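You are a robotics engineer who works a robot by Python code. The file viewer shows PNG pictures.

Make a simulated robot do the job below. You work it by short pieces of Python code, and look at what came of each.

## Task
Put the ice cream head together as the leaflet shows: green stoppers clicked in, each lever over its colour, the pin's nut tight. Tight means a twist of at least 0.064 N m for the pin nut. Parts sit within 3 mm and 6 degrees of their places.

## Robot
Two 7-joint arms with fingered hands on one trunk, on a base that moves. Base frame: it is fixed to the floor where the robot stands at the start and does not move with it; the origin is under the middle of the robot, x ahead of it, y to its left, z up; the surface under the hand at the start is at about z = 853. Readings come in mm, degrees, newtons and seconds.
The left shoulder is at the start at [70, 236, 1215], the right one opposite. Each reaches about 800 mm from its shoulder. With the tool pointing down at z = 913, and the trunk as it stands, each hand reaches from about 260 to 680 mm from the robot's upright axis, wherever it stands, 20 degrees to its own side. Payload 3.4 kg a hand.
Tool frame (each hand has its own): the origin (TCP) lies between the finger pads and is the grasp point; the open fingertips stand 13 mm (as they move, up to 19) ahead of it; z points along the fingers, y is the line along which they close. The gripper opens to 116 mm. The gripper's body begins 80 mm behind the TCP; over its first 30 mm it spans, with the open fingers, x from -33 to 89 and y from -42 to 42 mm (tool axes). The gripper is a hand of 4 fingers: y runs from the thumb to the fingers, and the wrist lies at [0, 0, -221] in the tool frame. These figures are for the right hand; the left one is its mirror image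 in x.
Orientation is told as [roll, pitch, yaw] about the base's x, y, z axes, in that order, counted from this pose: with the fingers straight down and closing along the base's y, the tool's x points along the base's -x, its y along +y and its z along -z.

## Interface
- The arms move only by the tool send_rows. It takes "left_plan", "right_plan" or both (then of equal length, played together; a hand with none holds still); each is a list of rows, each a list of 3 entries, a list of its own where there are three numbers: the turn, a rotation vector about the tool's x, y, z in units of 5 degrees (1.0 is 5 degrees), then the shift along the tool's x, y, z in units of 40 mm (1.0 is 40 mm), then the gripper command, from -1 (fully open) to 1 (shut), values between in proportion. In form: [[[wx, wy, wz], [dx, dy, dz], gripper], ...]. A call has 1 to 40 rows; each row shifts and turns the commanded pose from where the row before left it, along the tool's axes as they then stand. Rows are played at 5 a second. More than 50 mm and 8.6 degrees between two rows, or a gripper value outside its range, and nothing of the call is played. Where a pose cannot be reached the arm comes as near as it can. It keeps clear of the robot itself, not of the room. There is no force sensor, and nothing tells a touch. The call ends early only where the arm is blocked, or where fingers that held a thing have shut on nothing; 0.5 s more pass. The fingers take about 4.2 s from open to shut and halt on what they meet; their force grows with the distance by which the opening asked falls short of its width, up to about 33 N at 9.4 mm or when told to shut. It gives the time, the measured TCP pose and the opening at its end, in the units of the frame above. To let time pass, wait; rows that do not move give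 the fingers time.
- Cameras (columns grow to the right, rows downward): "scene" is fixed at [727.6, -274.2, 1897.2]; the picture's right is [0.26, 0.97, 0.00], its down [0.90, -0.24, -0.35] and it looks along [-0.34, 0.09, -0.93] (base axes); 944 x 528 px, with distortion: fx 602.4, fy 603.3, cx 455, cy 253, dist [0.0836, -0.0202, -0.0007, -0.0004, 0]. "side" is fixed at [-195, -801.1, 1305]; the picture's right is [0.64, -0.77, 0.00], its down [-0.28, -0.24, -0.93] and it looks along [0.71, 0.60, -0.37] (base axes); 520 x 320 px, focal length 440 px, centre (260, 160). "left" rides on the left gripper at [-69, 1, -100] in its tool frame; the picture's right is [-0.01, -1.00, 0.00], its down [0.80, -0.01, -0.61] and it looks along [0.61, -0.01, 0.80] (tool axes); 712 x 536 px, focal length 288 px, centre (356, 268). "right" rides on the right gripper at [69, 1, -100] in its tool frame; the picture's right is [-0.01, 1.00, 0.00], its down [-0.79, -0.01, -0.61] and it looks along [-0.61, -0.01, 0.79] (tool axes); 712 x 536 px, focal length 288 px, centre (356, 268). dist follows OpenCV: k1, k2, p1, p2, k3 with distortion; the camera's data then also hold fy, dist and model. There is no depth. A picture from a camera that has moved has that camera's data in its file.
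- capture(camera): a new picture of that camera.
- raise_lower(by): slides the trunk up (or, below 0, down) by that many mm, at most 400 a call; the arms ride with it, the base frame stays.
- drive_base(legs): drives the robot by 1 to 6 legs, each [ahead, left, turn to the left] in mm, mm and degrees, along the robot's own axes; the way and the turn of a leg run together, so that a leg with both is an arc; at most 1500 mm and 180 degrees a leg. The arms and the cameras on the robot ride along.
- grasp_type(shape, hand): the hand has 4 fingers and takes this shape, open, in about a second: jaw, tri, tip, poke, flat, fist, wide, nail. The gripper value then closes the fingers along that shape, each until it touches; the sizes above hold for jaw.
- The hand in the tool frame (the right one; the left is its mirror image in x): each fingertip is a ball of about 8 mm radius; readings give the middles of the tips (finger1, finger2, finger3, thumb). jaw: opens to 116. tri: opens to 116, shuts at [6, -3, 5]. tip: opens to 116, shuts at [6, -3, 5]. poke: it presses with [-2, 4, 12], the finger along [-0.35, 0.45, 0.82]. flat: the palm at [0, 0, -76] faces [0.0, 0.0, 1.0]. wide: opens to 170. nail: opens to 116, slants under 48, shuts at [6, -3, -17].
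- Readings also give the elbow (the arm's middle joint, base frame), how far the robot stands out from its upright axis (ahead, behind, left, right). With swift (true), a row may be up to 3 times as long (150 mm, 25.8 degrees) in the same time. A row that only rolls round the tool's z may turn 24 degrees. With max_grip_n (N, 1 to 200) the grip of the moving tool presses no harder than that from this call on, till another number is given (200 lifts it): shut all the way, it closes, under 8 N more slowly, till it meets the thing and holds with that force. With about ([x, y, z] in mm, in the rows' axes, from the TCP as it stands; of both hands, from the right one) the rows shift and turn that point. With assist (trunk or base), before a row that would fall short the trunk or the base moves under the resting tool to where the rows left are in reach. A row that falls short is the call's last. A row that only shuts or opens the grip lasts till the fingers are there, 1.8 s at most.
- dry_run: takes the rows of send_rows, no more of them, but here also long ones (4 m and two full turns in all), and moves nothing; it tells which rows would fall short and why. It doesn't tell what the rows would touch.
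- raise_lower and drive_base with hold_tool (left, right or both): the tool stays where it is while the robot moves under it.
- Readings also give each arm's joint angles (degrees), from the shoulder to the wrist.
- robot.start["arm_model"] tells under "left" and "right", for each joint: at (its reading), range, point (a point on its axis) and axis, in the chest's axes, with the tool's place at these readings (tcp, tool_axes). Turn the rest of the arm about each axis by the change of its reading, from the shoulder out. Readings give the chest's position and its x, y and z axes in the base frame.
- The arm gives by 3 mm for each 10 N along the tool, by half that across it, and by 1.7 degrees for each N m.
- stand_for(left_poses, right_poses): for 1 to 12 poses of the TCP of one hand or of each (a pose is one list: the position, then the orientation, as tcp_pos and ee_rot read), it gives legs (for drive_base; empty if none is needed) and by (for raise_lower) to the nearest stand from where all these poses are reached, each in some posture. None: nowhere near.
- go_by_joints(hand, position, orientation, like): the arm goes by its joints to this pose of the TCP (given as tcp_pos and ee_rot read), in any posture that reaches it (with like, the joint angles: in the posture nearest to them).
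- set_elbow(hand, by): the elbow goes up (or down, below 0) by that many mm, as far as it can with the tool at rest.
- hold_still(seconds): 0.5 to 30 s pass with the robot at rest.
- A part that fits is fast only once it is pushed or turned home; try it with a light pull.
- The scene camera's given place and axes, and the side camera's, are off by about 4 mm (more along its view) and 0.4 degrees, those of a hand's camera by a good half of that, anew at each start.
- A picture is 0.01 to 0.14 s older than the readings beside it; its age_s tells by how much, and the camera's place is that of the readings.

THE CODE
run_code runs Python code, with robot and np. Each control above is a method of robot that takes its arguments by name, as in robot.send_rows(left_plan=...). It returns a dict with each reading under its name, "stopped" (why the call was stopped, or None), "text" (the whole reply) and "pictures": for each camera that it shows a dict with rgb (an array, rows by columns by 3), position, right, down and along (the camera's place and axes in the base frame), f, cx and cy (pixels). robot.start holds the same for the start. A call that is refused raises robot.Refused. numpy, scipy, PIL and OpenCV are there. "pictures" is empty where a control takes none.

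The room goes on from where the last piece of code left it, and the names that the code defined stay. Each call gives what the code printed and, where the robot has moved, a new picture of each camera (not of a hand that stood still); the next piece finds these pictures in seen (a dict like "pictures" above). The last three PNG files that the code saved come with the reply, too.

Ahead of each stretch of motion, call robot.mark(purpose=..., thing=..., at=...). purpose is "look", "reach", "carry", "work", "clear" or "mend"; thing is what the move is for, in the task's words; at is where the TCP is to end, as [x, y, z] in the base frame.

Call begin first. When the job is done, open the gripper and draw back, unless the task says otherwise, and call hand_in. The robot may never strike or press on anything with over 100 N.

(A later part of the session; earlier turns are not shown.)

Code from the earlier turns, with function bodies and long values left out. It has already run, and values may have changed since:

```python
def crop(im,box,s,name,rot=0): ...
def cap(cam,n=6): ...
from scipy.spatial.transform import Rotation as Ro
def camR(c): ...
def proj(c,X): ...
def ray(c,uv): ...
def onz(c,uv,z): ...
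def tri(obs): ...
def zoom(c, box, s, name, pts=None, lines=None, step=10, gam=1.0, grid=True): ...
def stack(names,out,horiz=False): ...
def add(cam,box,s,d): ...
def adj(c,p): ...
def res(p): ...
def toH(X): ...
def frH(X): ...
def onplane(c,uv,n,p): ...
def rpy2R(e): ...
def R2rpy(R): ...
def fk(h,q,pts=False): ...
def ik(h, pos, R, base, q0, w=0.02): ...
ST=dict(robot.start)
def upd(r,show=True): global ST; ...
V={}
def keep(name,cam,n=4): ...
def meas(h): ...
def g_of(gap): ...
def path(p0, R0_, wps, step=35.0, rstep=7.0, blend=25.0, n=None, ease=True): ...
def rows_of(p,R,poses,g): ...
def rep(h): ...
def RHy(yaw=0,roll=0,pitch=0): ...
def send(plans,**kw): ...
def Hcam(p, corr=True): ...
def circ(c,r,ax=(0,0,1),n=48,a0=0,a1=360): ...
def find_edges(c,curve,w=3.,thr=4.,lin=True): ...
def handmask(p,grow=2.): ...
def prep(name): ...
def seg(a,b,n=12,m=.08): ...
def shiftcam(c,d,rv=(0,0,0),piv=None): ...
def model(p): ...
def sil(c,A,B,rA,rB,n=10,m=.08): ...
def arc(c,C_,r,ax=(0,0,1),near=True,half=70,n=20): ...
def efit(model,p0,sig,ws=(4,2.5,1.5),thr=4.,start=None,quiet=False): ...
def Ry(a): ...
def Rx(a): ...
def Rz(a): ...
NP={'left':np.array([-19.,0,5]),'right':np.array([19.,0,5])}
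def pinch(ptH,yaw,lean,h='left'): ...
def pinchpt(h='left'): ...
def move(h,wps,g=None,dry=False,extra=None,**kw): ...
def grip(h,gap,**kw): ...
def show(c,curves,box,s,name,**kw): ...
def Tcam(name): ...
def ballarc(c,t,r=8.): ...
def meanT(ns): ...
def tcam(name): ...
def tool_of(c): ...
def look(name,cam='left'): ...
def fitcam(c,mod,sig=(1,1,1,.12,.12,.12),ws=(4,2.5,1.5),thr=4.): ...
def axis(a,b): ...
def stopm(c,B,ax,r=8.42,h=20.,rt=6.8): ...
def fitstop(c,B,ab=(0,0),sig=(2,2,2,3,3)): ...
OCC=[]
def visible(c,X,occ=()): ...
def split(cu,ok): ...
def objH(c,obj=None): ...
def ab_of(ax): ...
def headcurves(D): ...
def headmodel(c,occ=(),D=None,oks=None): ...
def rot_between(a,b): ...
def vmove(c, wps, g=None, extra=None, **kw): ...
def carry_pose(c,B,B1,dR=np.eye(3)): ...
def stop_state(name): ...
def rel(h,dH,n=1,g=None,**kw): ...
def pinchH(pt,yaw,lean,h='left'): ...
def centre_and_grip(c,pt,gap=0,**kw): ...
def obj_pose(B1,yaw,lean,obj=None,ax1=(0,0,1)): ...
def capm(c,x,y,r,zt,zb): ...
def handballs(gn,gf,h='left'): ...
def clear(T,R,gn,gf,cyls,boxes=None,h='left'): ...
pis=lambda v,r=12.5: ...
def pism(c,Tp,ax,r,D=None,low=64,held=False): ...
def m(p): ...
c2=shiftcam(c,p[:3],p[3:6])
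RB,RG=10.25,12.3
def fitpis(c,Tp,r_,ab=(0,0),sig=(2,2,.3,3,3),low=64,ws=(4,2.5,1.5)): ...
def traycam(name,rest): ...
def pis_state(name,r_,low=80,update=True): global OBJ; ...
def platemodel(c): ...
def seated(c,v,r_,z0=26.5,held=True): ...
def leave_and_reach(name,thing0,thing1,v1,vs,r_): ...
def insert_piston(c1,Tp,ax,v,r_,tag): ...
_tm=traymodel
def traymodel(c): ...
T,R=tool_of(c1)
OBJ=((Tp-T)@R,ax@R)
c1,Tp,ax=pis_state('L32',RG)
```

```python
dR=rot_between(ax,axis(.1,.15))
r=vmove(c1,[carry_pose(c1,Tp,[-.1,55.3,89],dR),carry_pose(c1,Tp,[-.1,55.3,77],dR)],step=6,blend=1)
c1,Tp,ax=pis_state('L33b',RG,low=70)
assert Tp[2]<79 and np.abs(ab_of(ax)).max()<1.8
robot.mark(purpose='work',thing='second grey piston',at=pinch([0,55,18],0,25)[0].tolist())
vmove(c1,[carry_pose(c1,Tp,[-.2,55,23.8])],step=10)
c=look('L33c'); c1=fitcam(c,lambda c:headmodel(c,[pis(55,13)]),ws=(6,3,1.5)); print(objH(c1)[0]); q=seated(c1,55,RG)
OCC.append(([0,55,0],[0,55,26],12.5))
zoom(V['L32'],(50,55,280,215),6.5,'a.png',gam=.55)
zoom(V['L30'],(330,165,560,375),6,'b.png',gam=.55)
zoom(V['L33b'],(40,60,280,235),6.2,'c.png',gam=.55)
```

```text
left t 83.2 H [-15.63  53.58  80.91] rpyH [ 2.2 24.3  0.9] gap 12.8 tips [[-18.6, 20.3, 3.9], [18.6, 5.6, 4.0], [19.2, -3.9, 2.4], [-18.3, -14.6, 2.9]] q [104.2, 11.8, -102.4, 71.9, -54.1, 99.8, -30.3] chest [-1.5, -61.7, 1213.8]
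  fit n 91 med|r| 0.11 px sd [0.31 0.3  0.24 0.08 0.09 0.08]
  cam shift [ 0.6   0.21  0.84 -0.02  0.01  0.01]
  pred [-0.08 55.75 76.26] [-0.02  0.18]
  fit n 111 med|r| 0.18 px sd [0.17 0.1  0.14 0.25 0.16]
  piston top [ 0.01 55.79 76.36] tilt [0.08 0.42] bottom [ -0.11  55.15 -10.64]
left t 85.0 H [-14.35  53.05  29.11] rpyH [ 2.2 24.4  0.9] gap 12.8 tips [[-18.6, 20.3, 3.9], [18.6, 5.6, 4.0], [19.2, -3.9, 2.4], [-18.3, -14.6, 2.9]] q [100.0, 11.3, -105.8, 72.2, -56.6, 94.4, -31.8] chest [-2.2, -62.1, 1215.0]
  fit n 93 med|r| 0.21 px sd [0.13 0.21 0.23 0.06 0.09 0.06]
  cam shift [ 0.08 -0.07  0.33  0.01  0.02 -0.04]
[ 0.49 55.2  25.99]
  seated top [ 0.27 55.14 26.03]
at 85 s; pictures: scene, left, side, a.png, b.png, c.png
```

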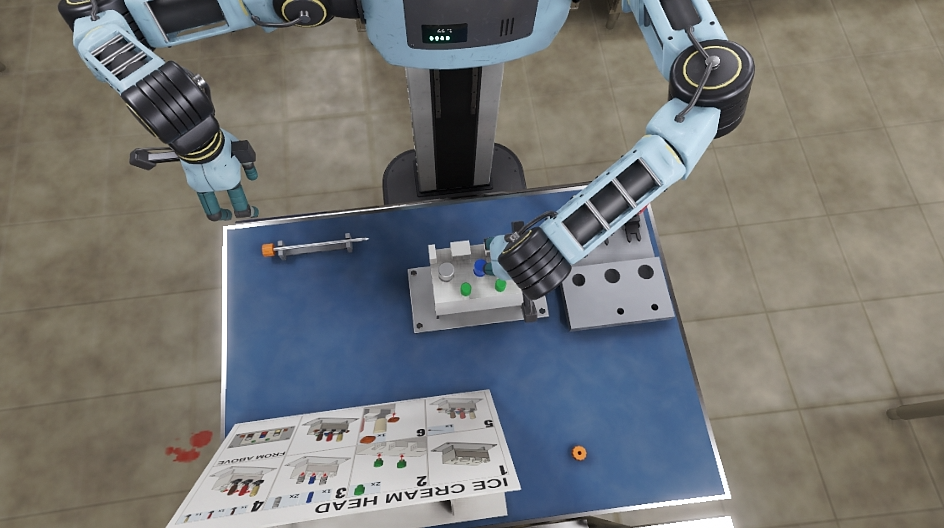

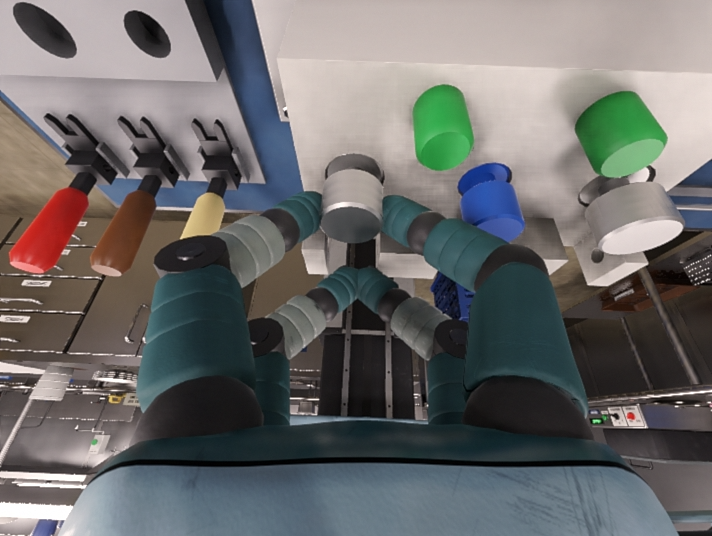

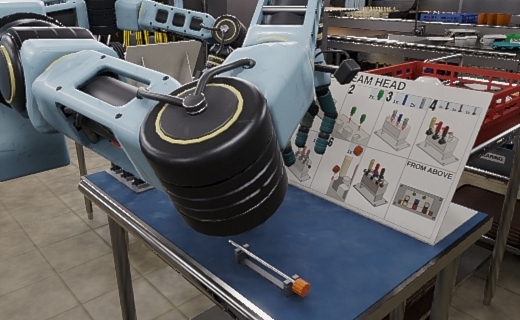

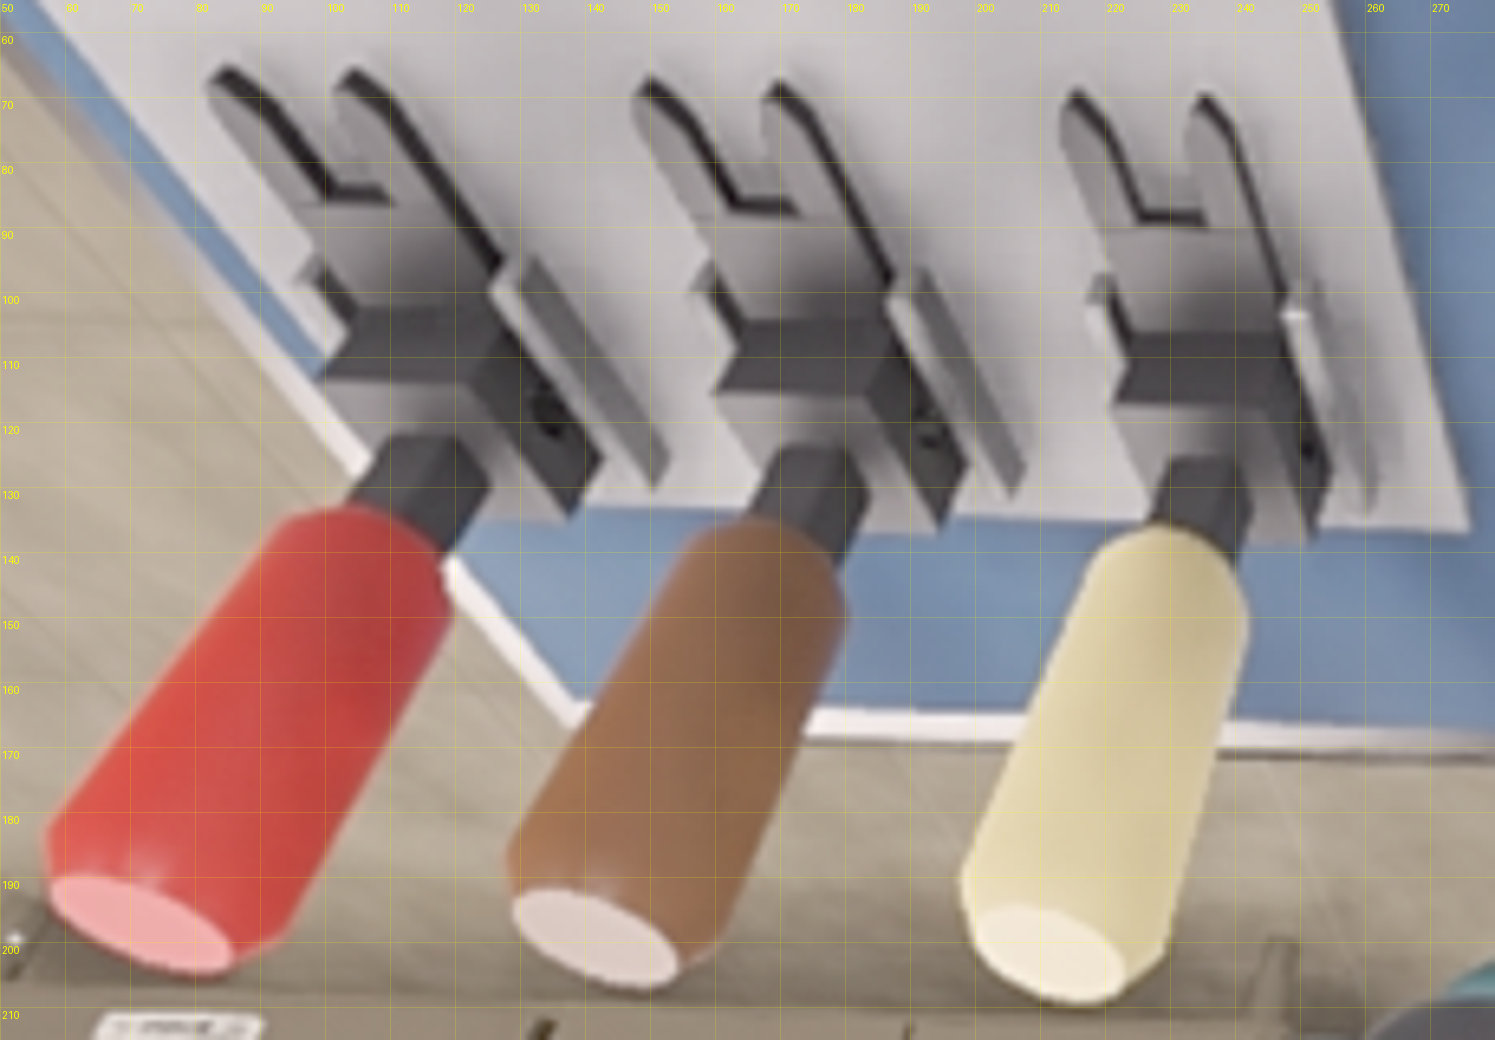

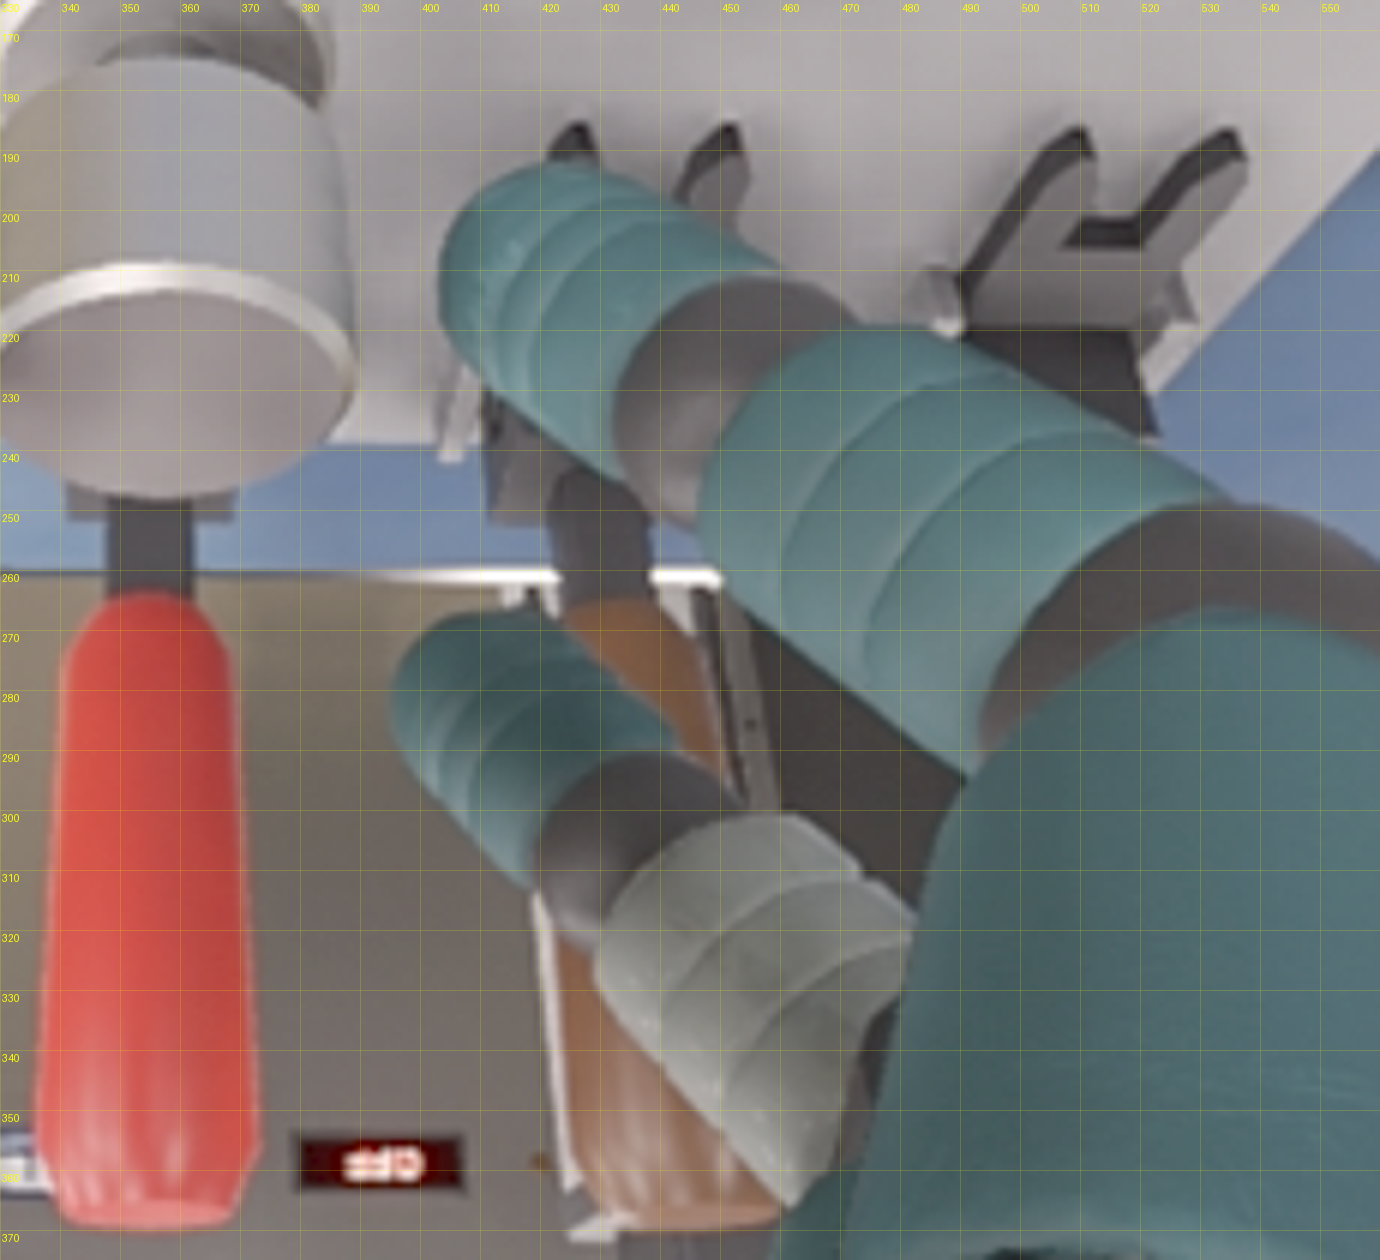

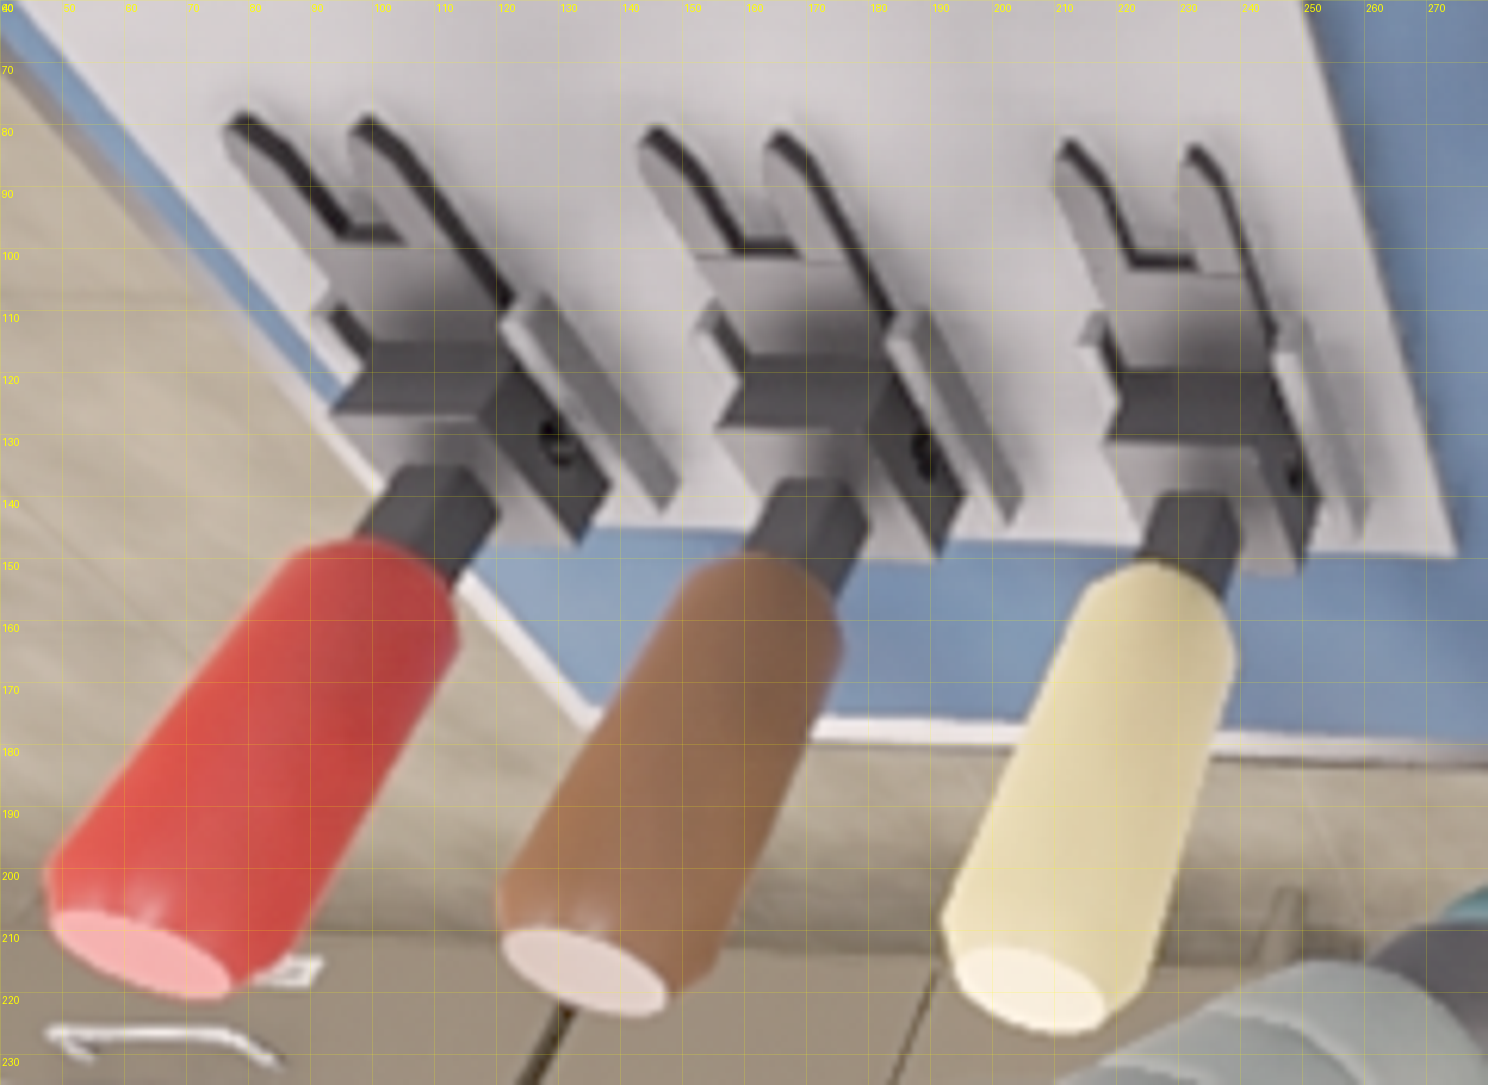

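```python
LD=dict(w=12.,bf=12.,bb=-12.,bh=22.,ft=5.,fr=27.,fg=6.,r0=10.,r1=12.,h=120.5,rt=9.5,fb=0.)
def leverm(c,O,Rl=np.eye(3),D=None,top=True,hz=(55,108)):
    D=D or LD; O=np.array(O,float); W=lambda P:O+np.array(P,float)@Rl.T
    w,bf,bb,bh,ft,fr,fg=[D[k] for k in('w','bf','bb','bh','ft','fr','fg')]; e=(c['position']-O)@Rl; cu=[]
    S_=lambda a,b,n=8:cu.append(seg(W(a),W(b),n,.12))
    for s in(1,-1):
        S_([bf+8,s*w,ft],[37,s*w,ft])
        if s*e[1]>w+40: S_([bf+8,s*w,0],[37,s*w,0])
        S_([fr+1,s*fg,ft],[37,s*fg,ft],5)
        S_([bf,s*w,ft+3],[bf,s*w,bh],6)
        if s*e[1]>-40 : S_([bb,s*w,bh],[bf,s*w,bh])
        if s*e[1]>w+40: S_([bb,s*w,8],[bb,s*w,bh],6)
    S_([bf,-w,bh],[bf,w,bh]); S_([fr,-fg,ft],[fr,fg,ft],5)
    if e[0]>40: S_([bf,-w,ft],[bf,w,ft])
    rr=lambda z:D['r0']+(D['r1']-D['r0'])*(z-50)/60
    cu+=sil(c,W([0,0,hz[0]]),W([0,0,hz[1]]),rr(hz[0]),rr(hz[1]),14,0)
    if top: cu.append(circ(W([0,0,D['h']]),D['rt'],Rl[:,2],24))
    return cu
CS={}
for n in('L20','L22','L32','L33b','L33c'):
    CS[n]=fitcam(prep(n),lambda c:headmodel(c,[([0,v,0],[0,v,100],14) for v in ((0,) if n<'L3' else (55,))])+sum([split(x,visible(c,x)) for x in traymodel(c)[:4]],[]),ws=(5,3,1.5))
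CS['L30']=fitcam(prep('L30'),lambda c:traymodel(c)+pism(c,[5,299.8,-33.92],[0,0,1],RG),ws=(5,3,1.5)); CS['L17']=c2
CS['L1']=fitcam(prep('L1'),lambda c:headmodel(c)+traymodel(c)[:4],ws=(3,1.5))
ks=list(LD)
def m(p):
    D=dict(zip(ks,p[6:]))
    return [(c,x) for c in CS.values() for i in range(3) for x in leverm(c,[p[2*i],p[2*i+1],-121.2],D=D)]
p=efit(m,[-103,180,-103,240,-103,300]+[LD[k] for k in ks],[2]*(6+len(ks)),ws=(2.5,1.5,1.2)); print(p[:6],{k:round(float(v),2) for k,v in zip(ks,p[6:])})
LD=dict(zip(ks,p[6:])); LEV=p[:6].reshape(3,2)
show(CS['L33b'],[x for c,x in m(p) if c is CS['L33b']]+[circ([LEV[2,0],LEV[2,1]-12,-121.2+13.5],3.5,(0,1,0))],(40,60,280,235),6.2,'c.png',gam=.55)
```

```text
fit n 126 med|r| 0.14 px sd [0.23 0.33 0.17 0.07 0.07 0.07]
  cam shift [ 0.25 -0.73  0.46 -0.06 -0.09 -0.02]
  fit n 87 med|r| 0.21 px sd [0.11 0.24 0.09 0.07 0.06 0.04]
  cam shift [-0.05  1.32  1.07 -0.09 -0.15  0.01]
  fit n 114 med|r| 0.16 px sd [0.31 0.31 0.22 0.07 0.08 0.07]
  cam shift [ 1.17 -0.05  0.53 -0.11 -0.11 -0.1 ]
  fit n 110 med|r| 0.15 px sd [0.3  0.27 0.2  0.07 0.08 0.07]
  cam shift [ 0.54  0.09  1.04 -0.   -0.07 -0.05]
  fit n 96 med|r| 0.19 px sd [0.1  0.18 0.17 0.05 0.06 0.05]
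  cam shift [-0.04  0.01  0.42 -0.05 -0.08 -0.07]
  fit n 252 med|r| 0.18 px sd [0.19 0.15 0.15 0.04 0.09 0.06]
  cam shift [-0.08 -0.16  0.22 -0.03 -0.1  -0.05]
  fit n 213 med|r| 0.17 px sd [0.42 0.38 0.18 0.05 0.07 0.03]
  cam shift [ 0.58 -0.19 -0.82 -0.1  -0.04 -0.03]
  fit n 2343 med|r| 0.24 px sd [0.08 0.05 0.07 0.06 0.06 0.07 0.04 0.06 0.1  0.09 0.06 0.09 0.07 0.07 0.06 0.05 0.05 2.  ]
[-103.04  180.07 -103.07  240.04 -103.03  300.06] {'w': 11.8, 'bf': 11.97, 'bb': -11.51, 'bh': 24.58, 'ft': 6.69, 'fr': 27.68, 'fg': 5.41, 'r0': 10.69, 'r1': 12.34, 'h': 120.07, 'rt': 9.21, 'fb': 0.0}
at 85 s; pictures: c.png
```

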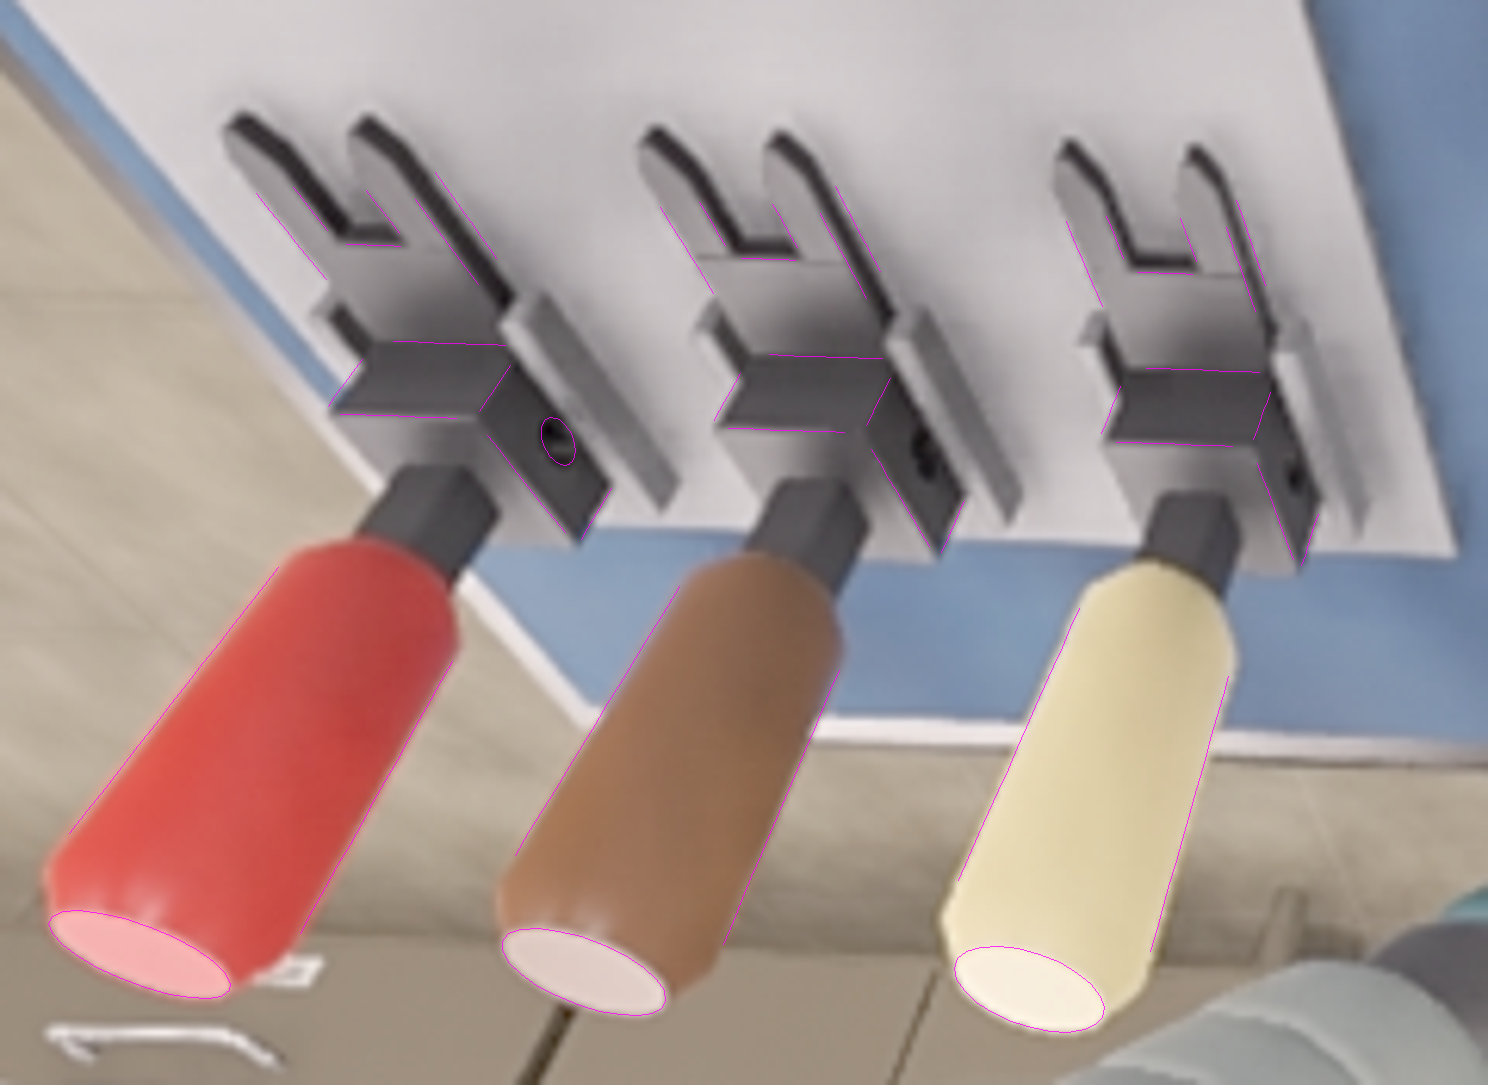

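```python
lev=lambda u,v,z:[([u,v,z+45],[u,v,z+114],12.4),([u,v,z+110],[u,v,z+120],10)]
for zz in(104,108):
  for lean in(10,15,25,35):
    print(zz,lean,[(yaw,float(clear(*pinchH([-33,0,zz],yaw,lean),25,0,lev(-33,-55,0))),float(clear(*pinchH([-33,0,zz],yaw,lean),35,35,lev(-33,-55,0))),float(clear(*pinchH([-103,240,zz-121],yaw,lean),36,36,lev(-103,180,-121)+lev(-103,300,-121)))) for yaw in(0,15,30,45)])
for yaw,lean in((0,25),(15,25),(15,15)):
    print([ik('left',*pinch(pt,yaw,lean),(-3,-61,-8,1215),np.array(ST['left_joint angles'])) for pt in([-33,-55,108],[-103,300,-13],[-103,240,130])])
```

```text
104 10 [(0, -0.8, -2.7, 0.8), (15, 4.5, 3.0, 2.9), (30, 3.5, -3.1, -1.3), (45, -2.4, -8.8, -7.3)]
104 15 [(0, -0.6, -2.6, 0.9), (15, 5.7, 3.7, 1.7), (30, 5.2, -2.0, 0.4), (45, 0.3, -7.8, -5.3)]
104 25 [(0, -0.0, -2.1, 1.6), (15, 7.4, 5.2, -0.5), (30, 9.1, 0.9, 3.0), (45, 5.4, -4.6, -1.2)]
104 35 [(0, 0.9, -0.9, 2.6), (15, 8.9, 6.7, -2.6), (30, 12.9, 4.2, -1.3), (45, 10.5, -0.5, 2.9)]
108 10 [(0, 1.8, -0.5, 3.2), (15, 6.3, 4.4, 5.2), (30, 6.4, -0.8, 1.3), (45, 0.6, -8.0, -5.6)]
108 15 [(0, 1.9, -0.5, 3.3), (15, 7.3, 5.3, 4.2), (30, 8.5, 0.7, 2.9), (45, 3.2, -6.8, -3.3)]
108 25 [(0, 2.0, -0.2, 3.6), (15, 8.7, 6.2, 2.2), (30, 12.2, 3.8, 5.6), (45, 8.2, -2.7, 0.6)]
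108 35 [(0, 2.5, 0.4, 4.0), (15, 9.7, 7.2, 0.4), (30, 16.2, 7.2, 1.6), (45, 13.2, 2.9, 5.5)]
[(array([106.07,  -6.68, -98.02,  57.29, -48.52, 101.54, -24.43]), np.float64(0.006812958676768435)), (array([ 104.02,   66.73, -112.92,  116.4 ,  -70.78,   95.52,  -42.25]), np.float64(0.01241796129461213)), (array([ 115.57,   56.47, -100.28,  113.23,  -50.91,  108.05,  -29.17]), np.float64(0.009293088580256298))]
[(array([106.87,  -1.61, -98.52,  63.91, -46.21,  94.17,  -9.77]), np.float64(0.003491096607100314)), (array([ 103.3 ,   70.35, -111.98,  116.35,  -68.52,   92.5 ,  -31.15]), np.float64(0.013001353027485455)), (array([ 116.28,   60.09, -100.94,  114.03,  -49.23,  104.1 ,  -17.06]), np.float64(0.010355428654885252))]
[(array([111.  ,  -0.24, -99.33,  72.72, -52.07,  88.91,  -4.46]), np.float64(0.004058607946929226)), (array([ 103.54,   75.56, -110.02,  125.78,  -77.64,   89.06,  -26.08]), np.float64(0.015529566948534452)), (array([118.12,  62.95, -98.59, 121.81, -55.63, 101.18, -13.23]), np.float64(0.011819620939835188))]
at 85 s; pictures: none, as the robot has not moved
```

```python
LD['w']=11.9; LD['bb']=-11.8
def leverm(c,O,Rl=np.eye(3),D=None,top=True,hz=(55,108)):
    D=D or LD; O=np.array(O,float); W=lambda P:O+np.array(P,float)@Rl.T
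    w,bf,bb,bh,ft,fr,fg=[D[k] for k in('w','bf','bb','bh','ft','fr','fg')]; e=(c['position']-O)@Rl; cu=[]
    S_=lambda a,b,n=8:cu.append(seg(W(a),W(b),n,.1))
    for s in(1,-1):
        S_([bf+2,s*w,ft],[37,s*w,ft],14); S_([fr+1,s*fg,ft],[37,s*fg,ft],7)
        S_([bf,s*w,ft+3],[bf,s*w,bh],6); S_([bb,s*w,bh],[bf,s*w,bh])
    S_([bf,-w,bh],[bf,w,bh]); S_([fr,-fg,ft],[fr,fg,ft],6); S_([fr,-fg,D['fb']],[fr,fg,D['fb']],6); S_([bf,-w,ft],[bf,w,ft])
    rr=lambda z:D['r0']+(D['r1']-D['r0'])*(z-50)/60
    cu+=sil(c,W([0,0,hz[0]]),W([0,0,hz[1]]),rr(hz[0]),rr(hz[1]),14,0)
    if top: cu.append(circ(W([0,0,D['h']]),D['rt'],Rl[:,2],24))
    return cu
LD['fb']=2.
LY,LL,LZ=8,22,106.5
robot.mark(purpose='clear',thing='second grey piston',at=pinch([0,55,55],0,25)[0].tolist())
grip('left',36)
c=look('L34'); c1=fitcam(c,headmodel,ws=(6,3,1.5)); seated(c1,55,RG,held=False)
robot.mark(purpose='reach',thing='brown lever',at=pinch([-103,240,LZ-121.2],LY,LL)[0].tolist())
T,R=tool_of(c1)
r=vmove(c1,[(T+[0,0,32],R),pinchH([-90,215,48],LY,LL),pinchH([-103,240,25],LY,LL),pinchH([-103,240,LZ-121.2+1.5],LY,LL)],step=30)
def levcam(name,rest):
    c=look(name)
    return fitcam(c,lambda c:traymodel(c)+[circ([5,299.8,-102.4],13.5),seg([-130,150,-121.2],[-20,150,-121.2],14),seg([-130,330,-121.2],[-20,330,-121.2],14)]+headmodel(c)+sum([leverm(c,[-103.05,v,-121.2]) for v in rest],[]),ws=(5,3,1.5))
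c1=levcam('L35',[180.05,240.05,300.05]); T,R=tool_of(c1); print('pinch',T+R@NP['left'])
show(c1,sum([leverm(c1,[-103.05,v,-121.2]) for v in (180,240,300)],[]),(170,0,570,270),3.8,'a.png',gam=.6)
```

```text
left t 86.6 H [-14.93  52.87  30.41] rpyH [ 1.7 24.5  0.7] gap 38.9 tips [[-19.3, 25.8, 4.6], [18.9, 26.4, 4.5], [19.5, -32.4, 3.2], [-18.8, -26.2, 5.0]] q [99.9, 11.4, -105.6, 71.9, -56.5, 94.5, -32.3] chest [-2.1, -60.3, 1215.3]
  fit n 95 med|r| 0.25 px sd [0.13 0.2  0.23 0.06 0.1  0.06]
  cam shift [ 0.14 -0.09  0.54 -0.03 -0.02  0.03]
  seated top [-0.05 54.87 26.48]
left t 90.6 H [-118.41  237.23   -5.69] rpyH [ 0.6 21.9  8.1] gap 36.0 tips [[-19.3, 25.8, 4.6], [19.3, 27.8, 5.1], [18.9, -25.8, 4.4], [-18.8, -26.2, 5.0]] q [106.1, 59.0, -114.6, 119.4, -68.3, 86.4, -26.3] chest [-2.8, -60.0, 1214.8]
  fit n 356 med|r| 0.27 px sd [0.14 0.14 0.09 0.03 0.05 0.05]
  cam shift [-0.04  0.72 -0.63 -0.13 -0.08  0.05]
pinch [-102.75  239.7   -16.51]
at 91 s; pictures: scene, left, side, a.png
```

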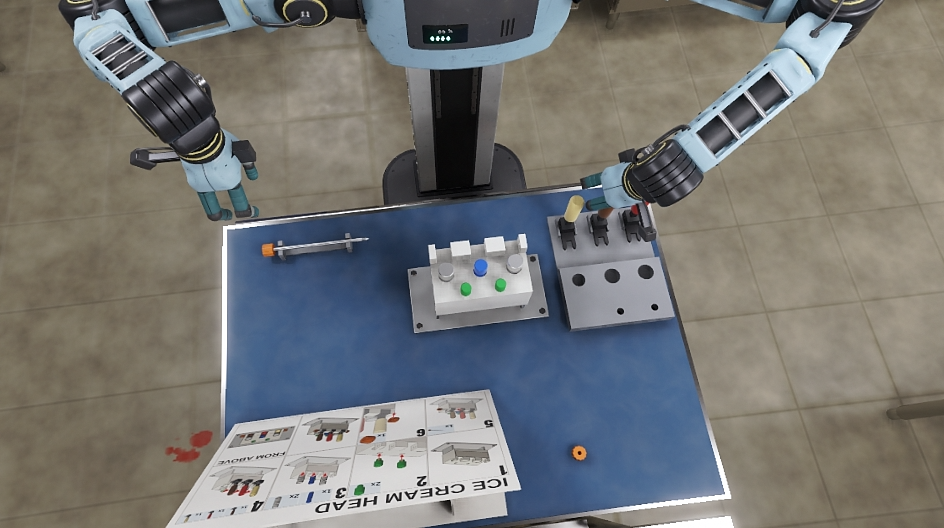

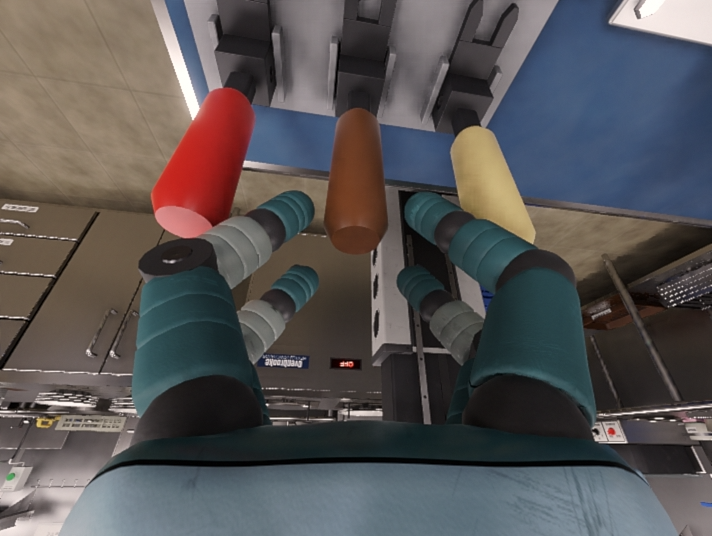

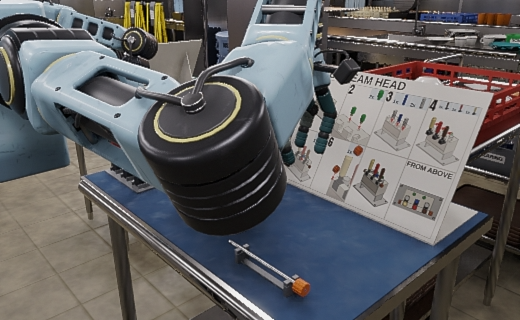

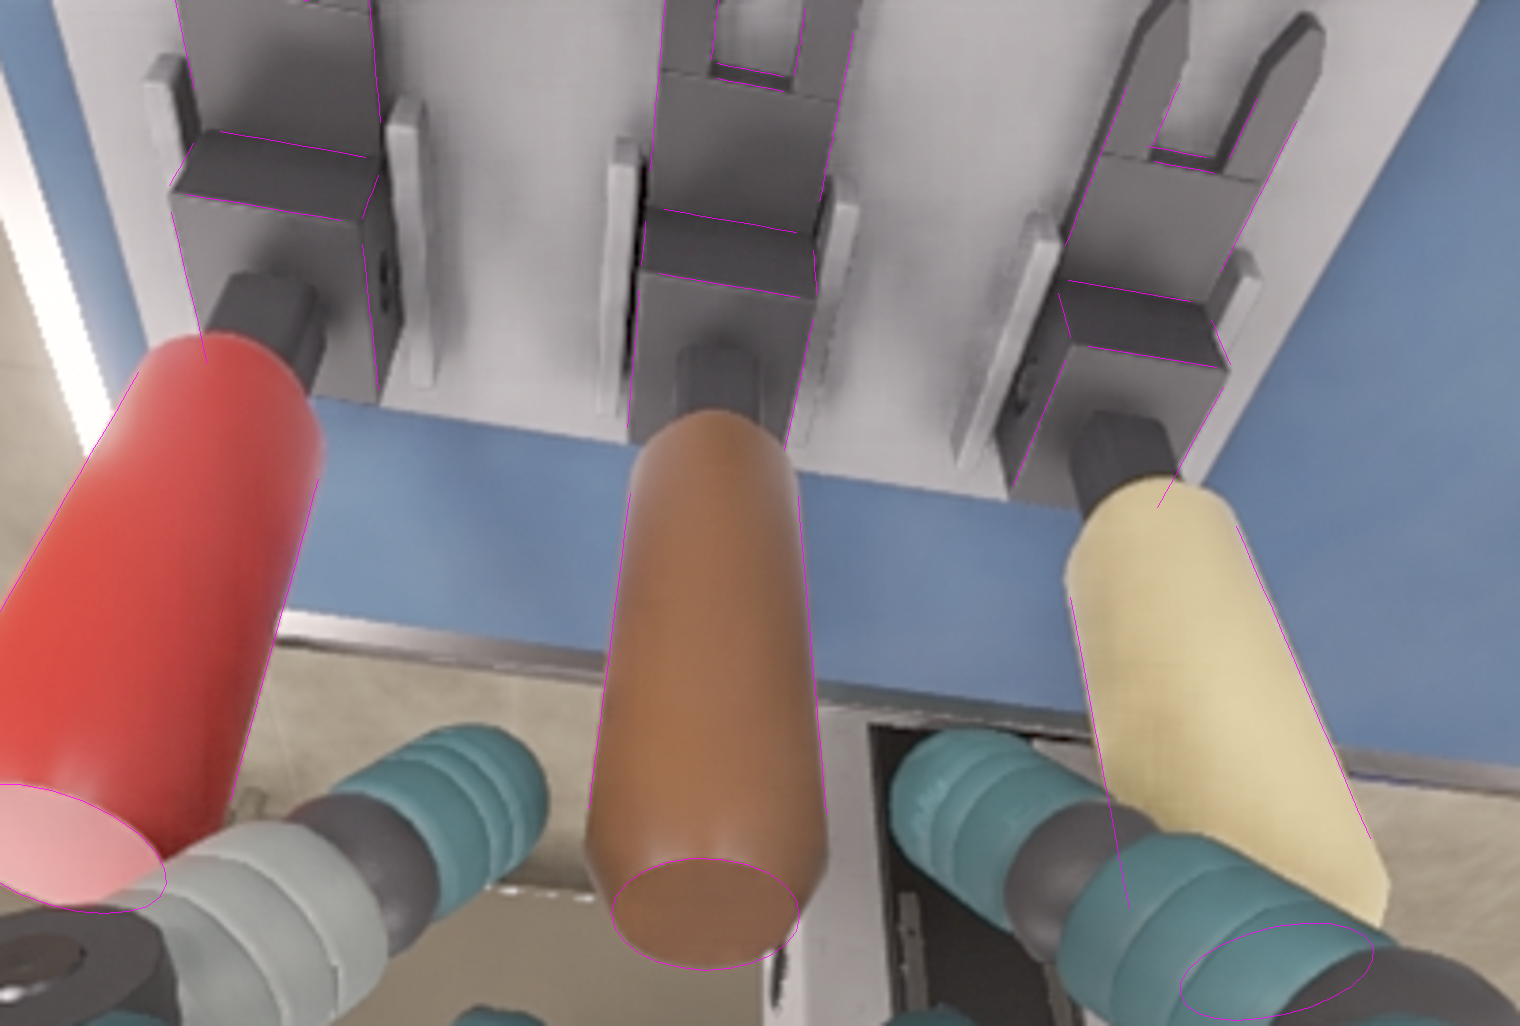

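```python
def RV(p): return Ro.from_rotvec(np.radians(p)).as_matrix()
def rv(R): return np.degrees(Ro.from_matrix(R).as_rotvec())
def fitlev(c,O,Rl,sig=(1,1,.3,3,3,3),ws=(5,3,2,1.3),vis=False,occ=()):
    G=np.array([0,0,105.]); g0=np.array(O)+Rl@G
    oks=[(visible(c,x,occ) if vis else np.ones(len(x),bool)) for x in leverm(c,O,Rl)]
    def m(p):
        R_=RV(p[3:])@Rl; return [(c,y) for x,ok in zip(leverm(c,p[:3]-R_@G,R_),oks) for y in split(x,ok)]
    q=efit(m,list(g0)+[0,0,0],sig,ws=ws,thr=2.5); R_=RV(q[3:])@Rl; O=q[:3]-R_@G
    print('  lever base',O,'rot',rv(R_),'tip',O+R_@[43,0,0]); return O,R_,[x for _,x in m(q)]
O0,Rl0,cu=fitlev(c1,[-103.05,240.05,-121.2],np.eye(3))
grip('left',0)
c1=levcam('L36',[180.05,300.05]); O,Rl,cu=fitlev(c1,[-103.05,240.05,-121.2],np.eye(3),sig=(2,2,.4,3,3,3))
T,R=tool_of(c1); LOBJ=((O-T)@R,R.T@Rl)
show(c1,cu,(270,0,450,270),4,'a.png',gam=.6)
```

```text
fit n 143 med|r| 0.32 px sd [0.25 0.07 0.23 0.08 0.12 0.27]
  lever base [-102.99  240.11 -121.34] rot [ 0.04 -0.13 -0.31] tip [ -59.99  239.88 -121.24]
left t 92.7 H [-118.53  237.41   -5.89] rpyH [ 0.7 21.9  8.2] gap 12.8 tips [[-19.8, 18.0, 4.3], [19.2, 5.1, 4.0], [19.4, -4.2, 4.4], [-19.2, -14.8, 3.2]] q [106.1, 59.0, -114.6, 119.4, -68.3, 86.5, -26.3] chest [-2.8, -59.9, 1214.8]
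  fit n 224 med|r| 0.23 px sd [0.18 0.21 0.11 0.05 0.06 0.05]
  cam shift [ 0.11  0.55 -0.62 -0.11 -0.07  0.04]
  fit n 135 med|r| 0.29 px sd [0.31 0.09 0.26 0.09 0.14 0.26]
  lever base [-103.65  238.55 -121.31] rot [-0.8  -0.16 -0.18] tip [ -60.65  238.42 -121.19]
at 93 s; pictures: scene, left, side, a.png
```

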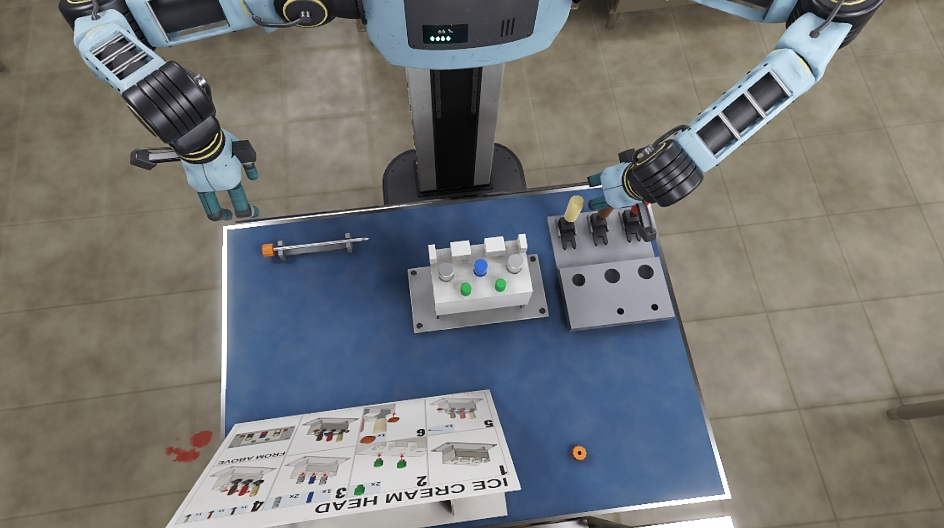

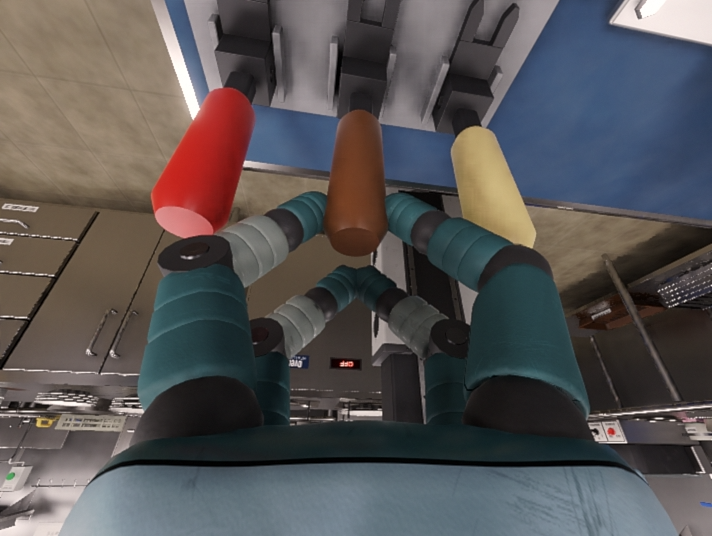

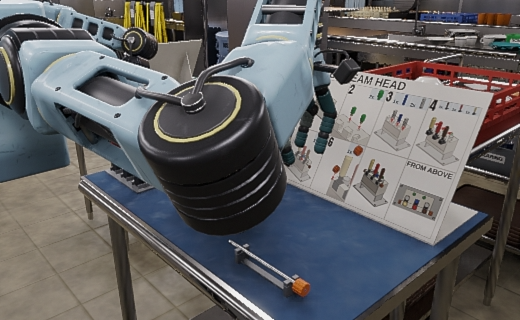

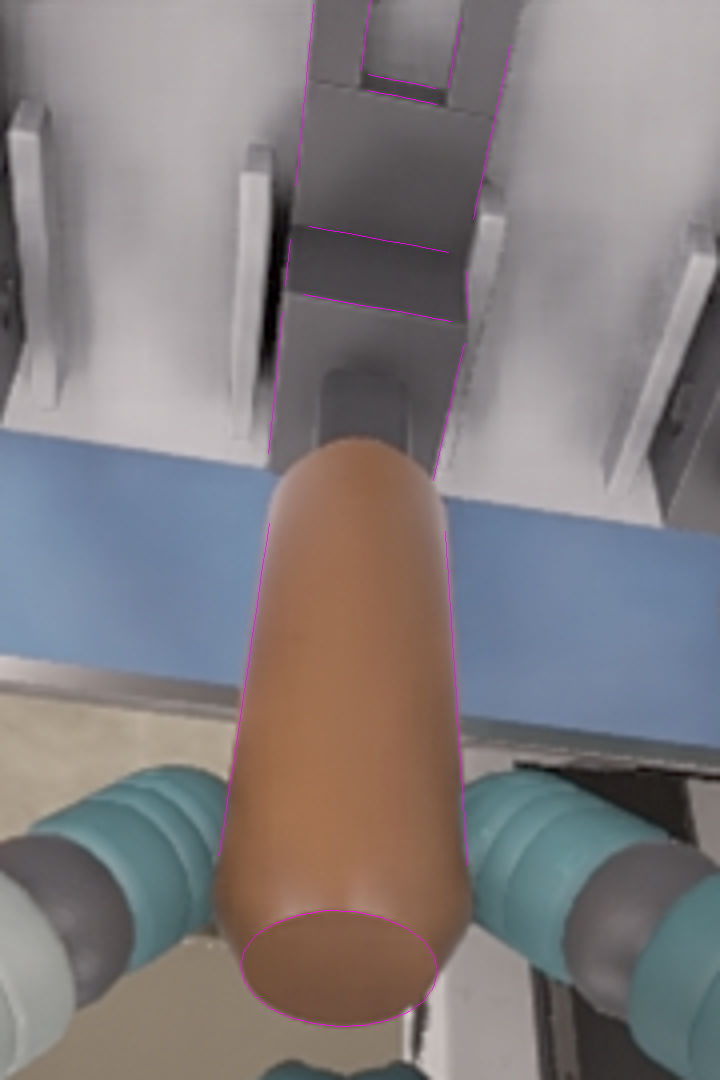

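```python
def lev_pose(O1,Rl1=np.eye(3)):
    R=Rl1@LOBJ[1].T; return np.array(O1,float)-R@LOBJ[0],R
robot.mark(purpose='carry',thing='brown lever',at=frH(lev_pose([-33,-55,0])[0]).tolist())
r=vmove(c1,[(T+[0,0,25],R),lev_pose([-104,238,28]),lev_pose([-104,140,24]),lev_pose([-102,-48,6]),lev_pose([-96,-55,4])],step=32,blend=22)
c=look('L37'); T,R=tool_of(c); print('pred',T+R@LOBJ[0],rv(R@LOBJ[1]))
O,Rl,cu=fitlev(c,T+R@LOBJ[0],R@LOBJ[1],sig=(.3,.8,.3,3,3,3),ws=(7,4,2,1.3))
show(c,cu,(270,0,450,270),4,'a.png',gam=.6)
```

```text
left t 97.1 H [-110.35  -58.11  122.11] rpyH [ 1.4 21.9  8.8] gap 12.9 tips [[-19.8, 18.0, 4.3], [19.2, 5.1, 4.0], [19.4, -4.2, 4.4], [-19.2, -14.8, 3.2]] q [112.8, 1.3, -98.9, 81.1, -44.5, 88.9, -5.1] chest [-2.0, -61.6, 1215.0]
pred [-97.74 -55.39   5.49] [-0.07 -0.02  0.34]
  fit n 133 med|r| 0.19 px sd [0.2  0.08 0.17 0.09 0.1  0.26]
  lever base [-97.36 -56.51   5.45] rot [-0.62 -0.23  0.08] tip [-54.36 -56.46   5.62]
at 97 s; pictures: scene, left, side, a.png
```

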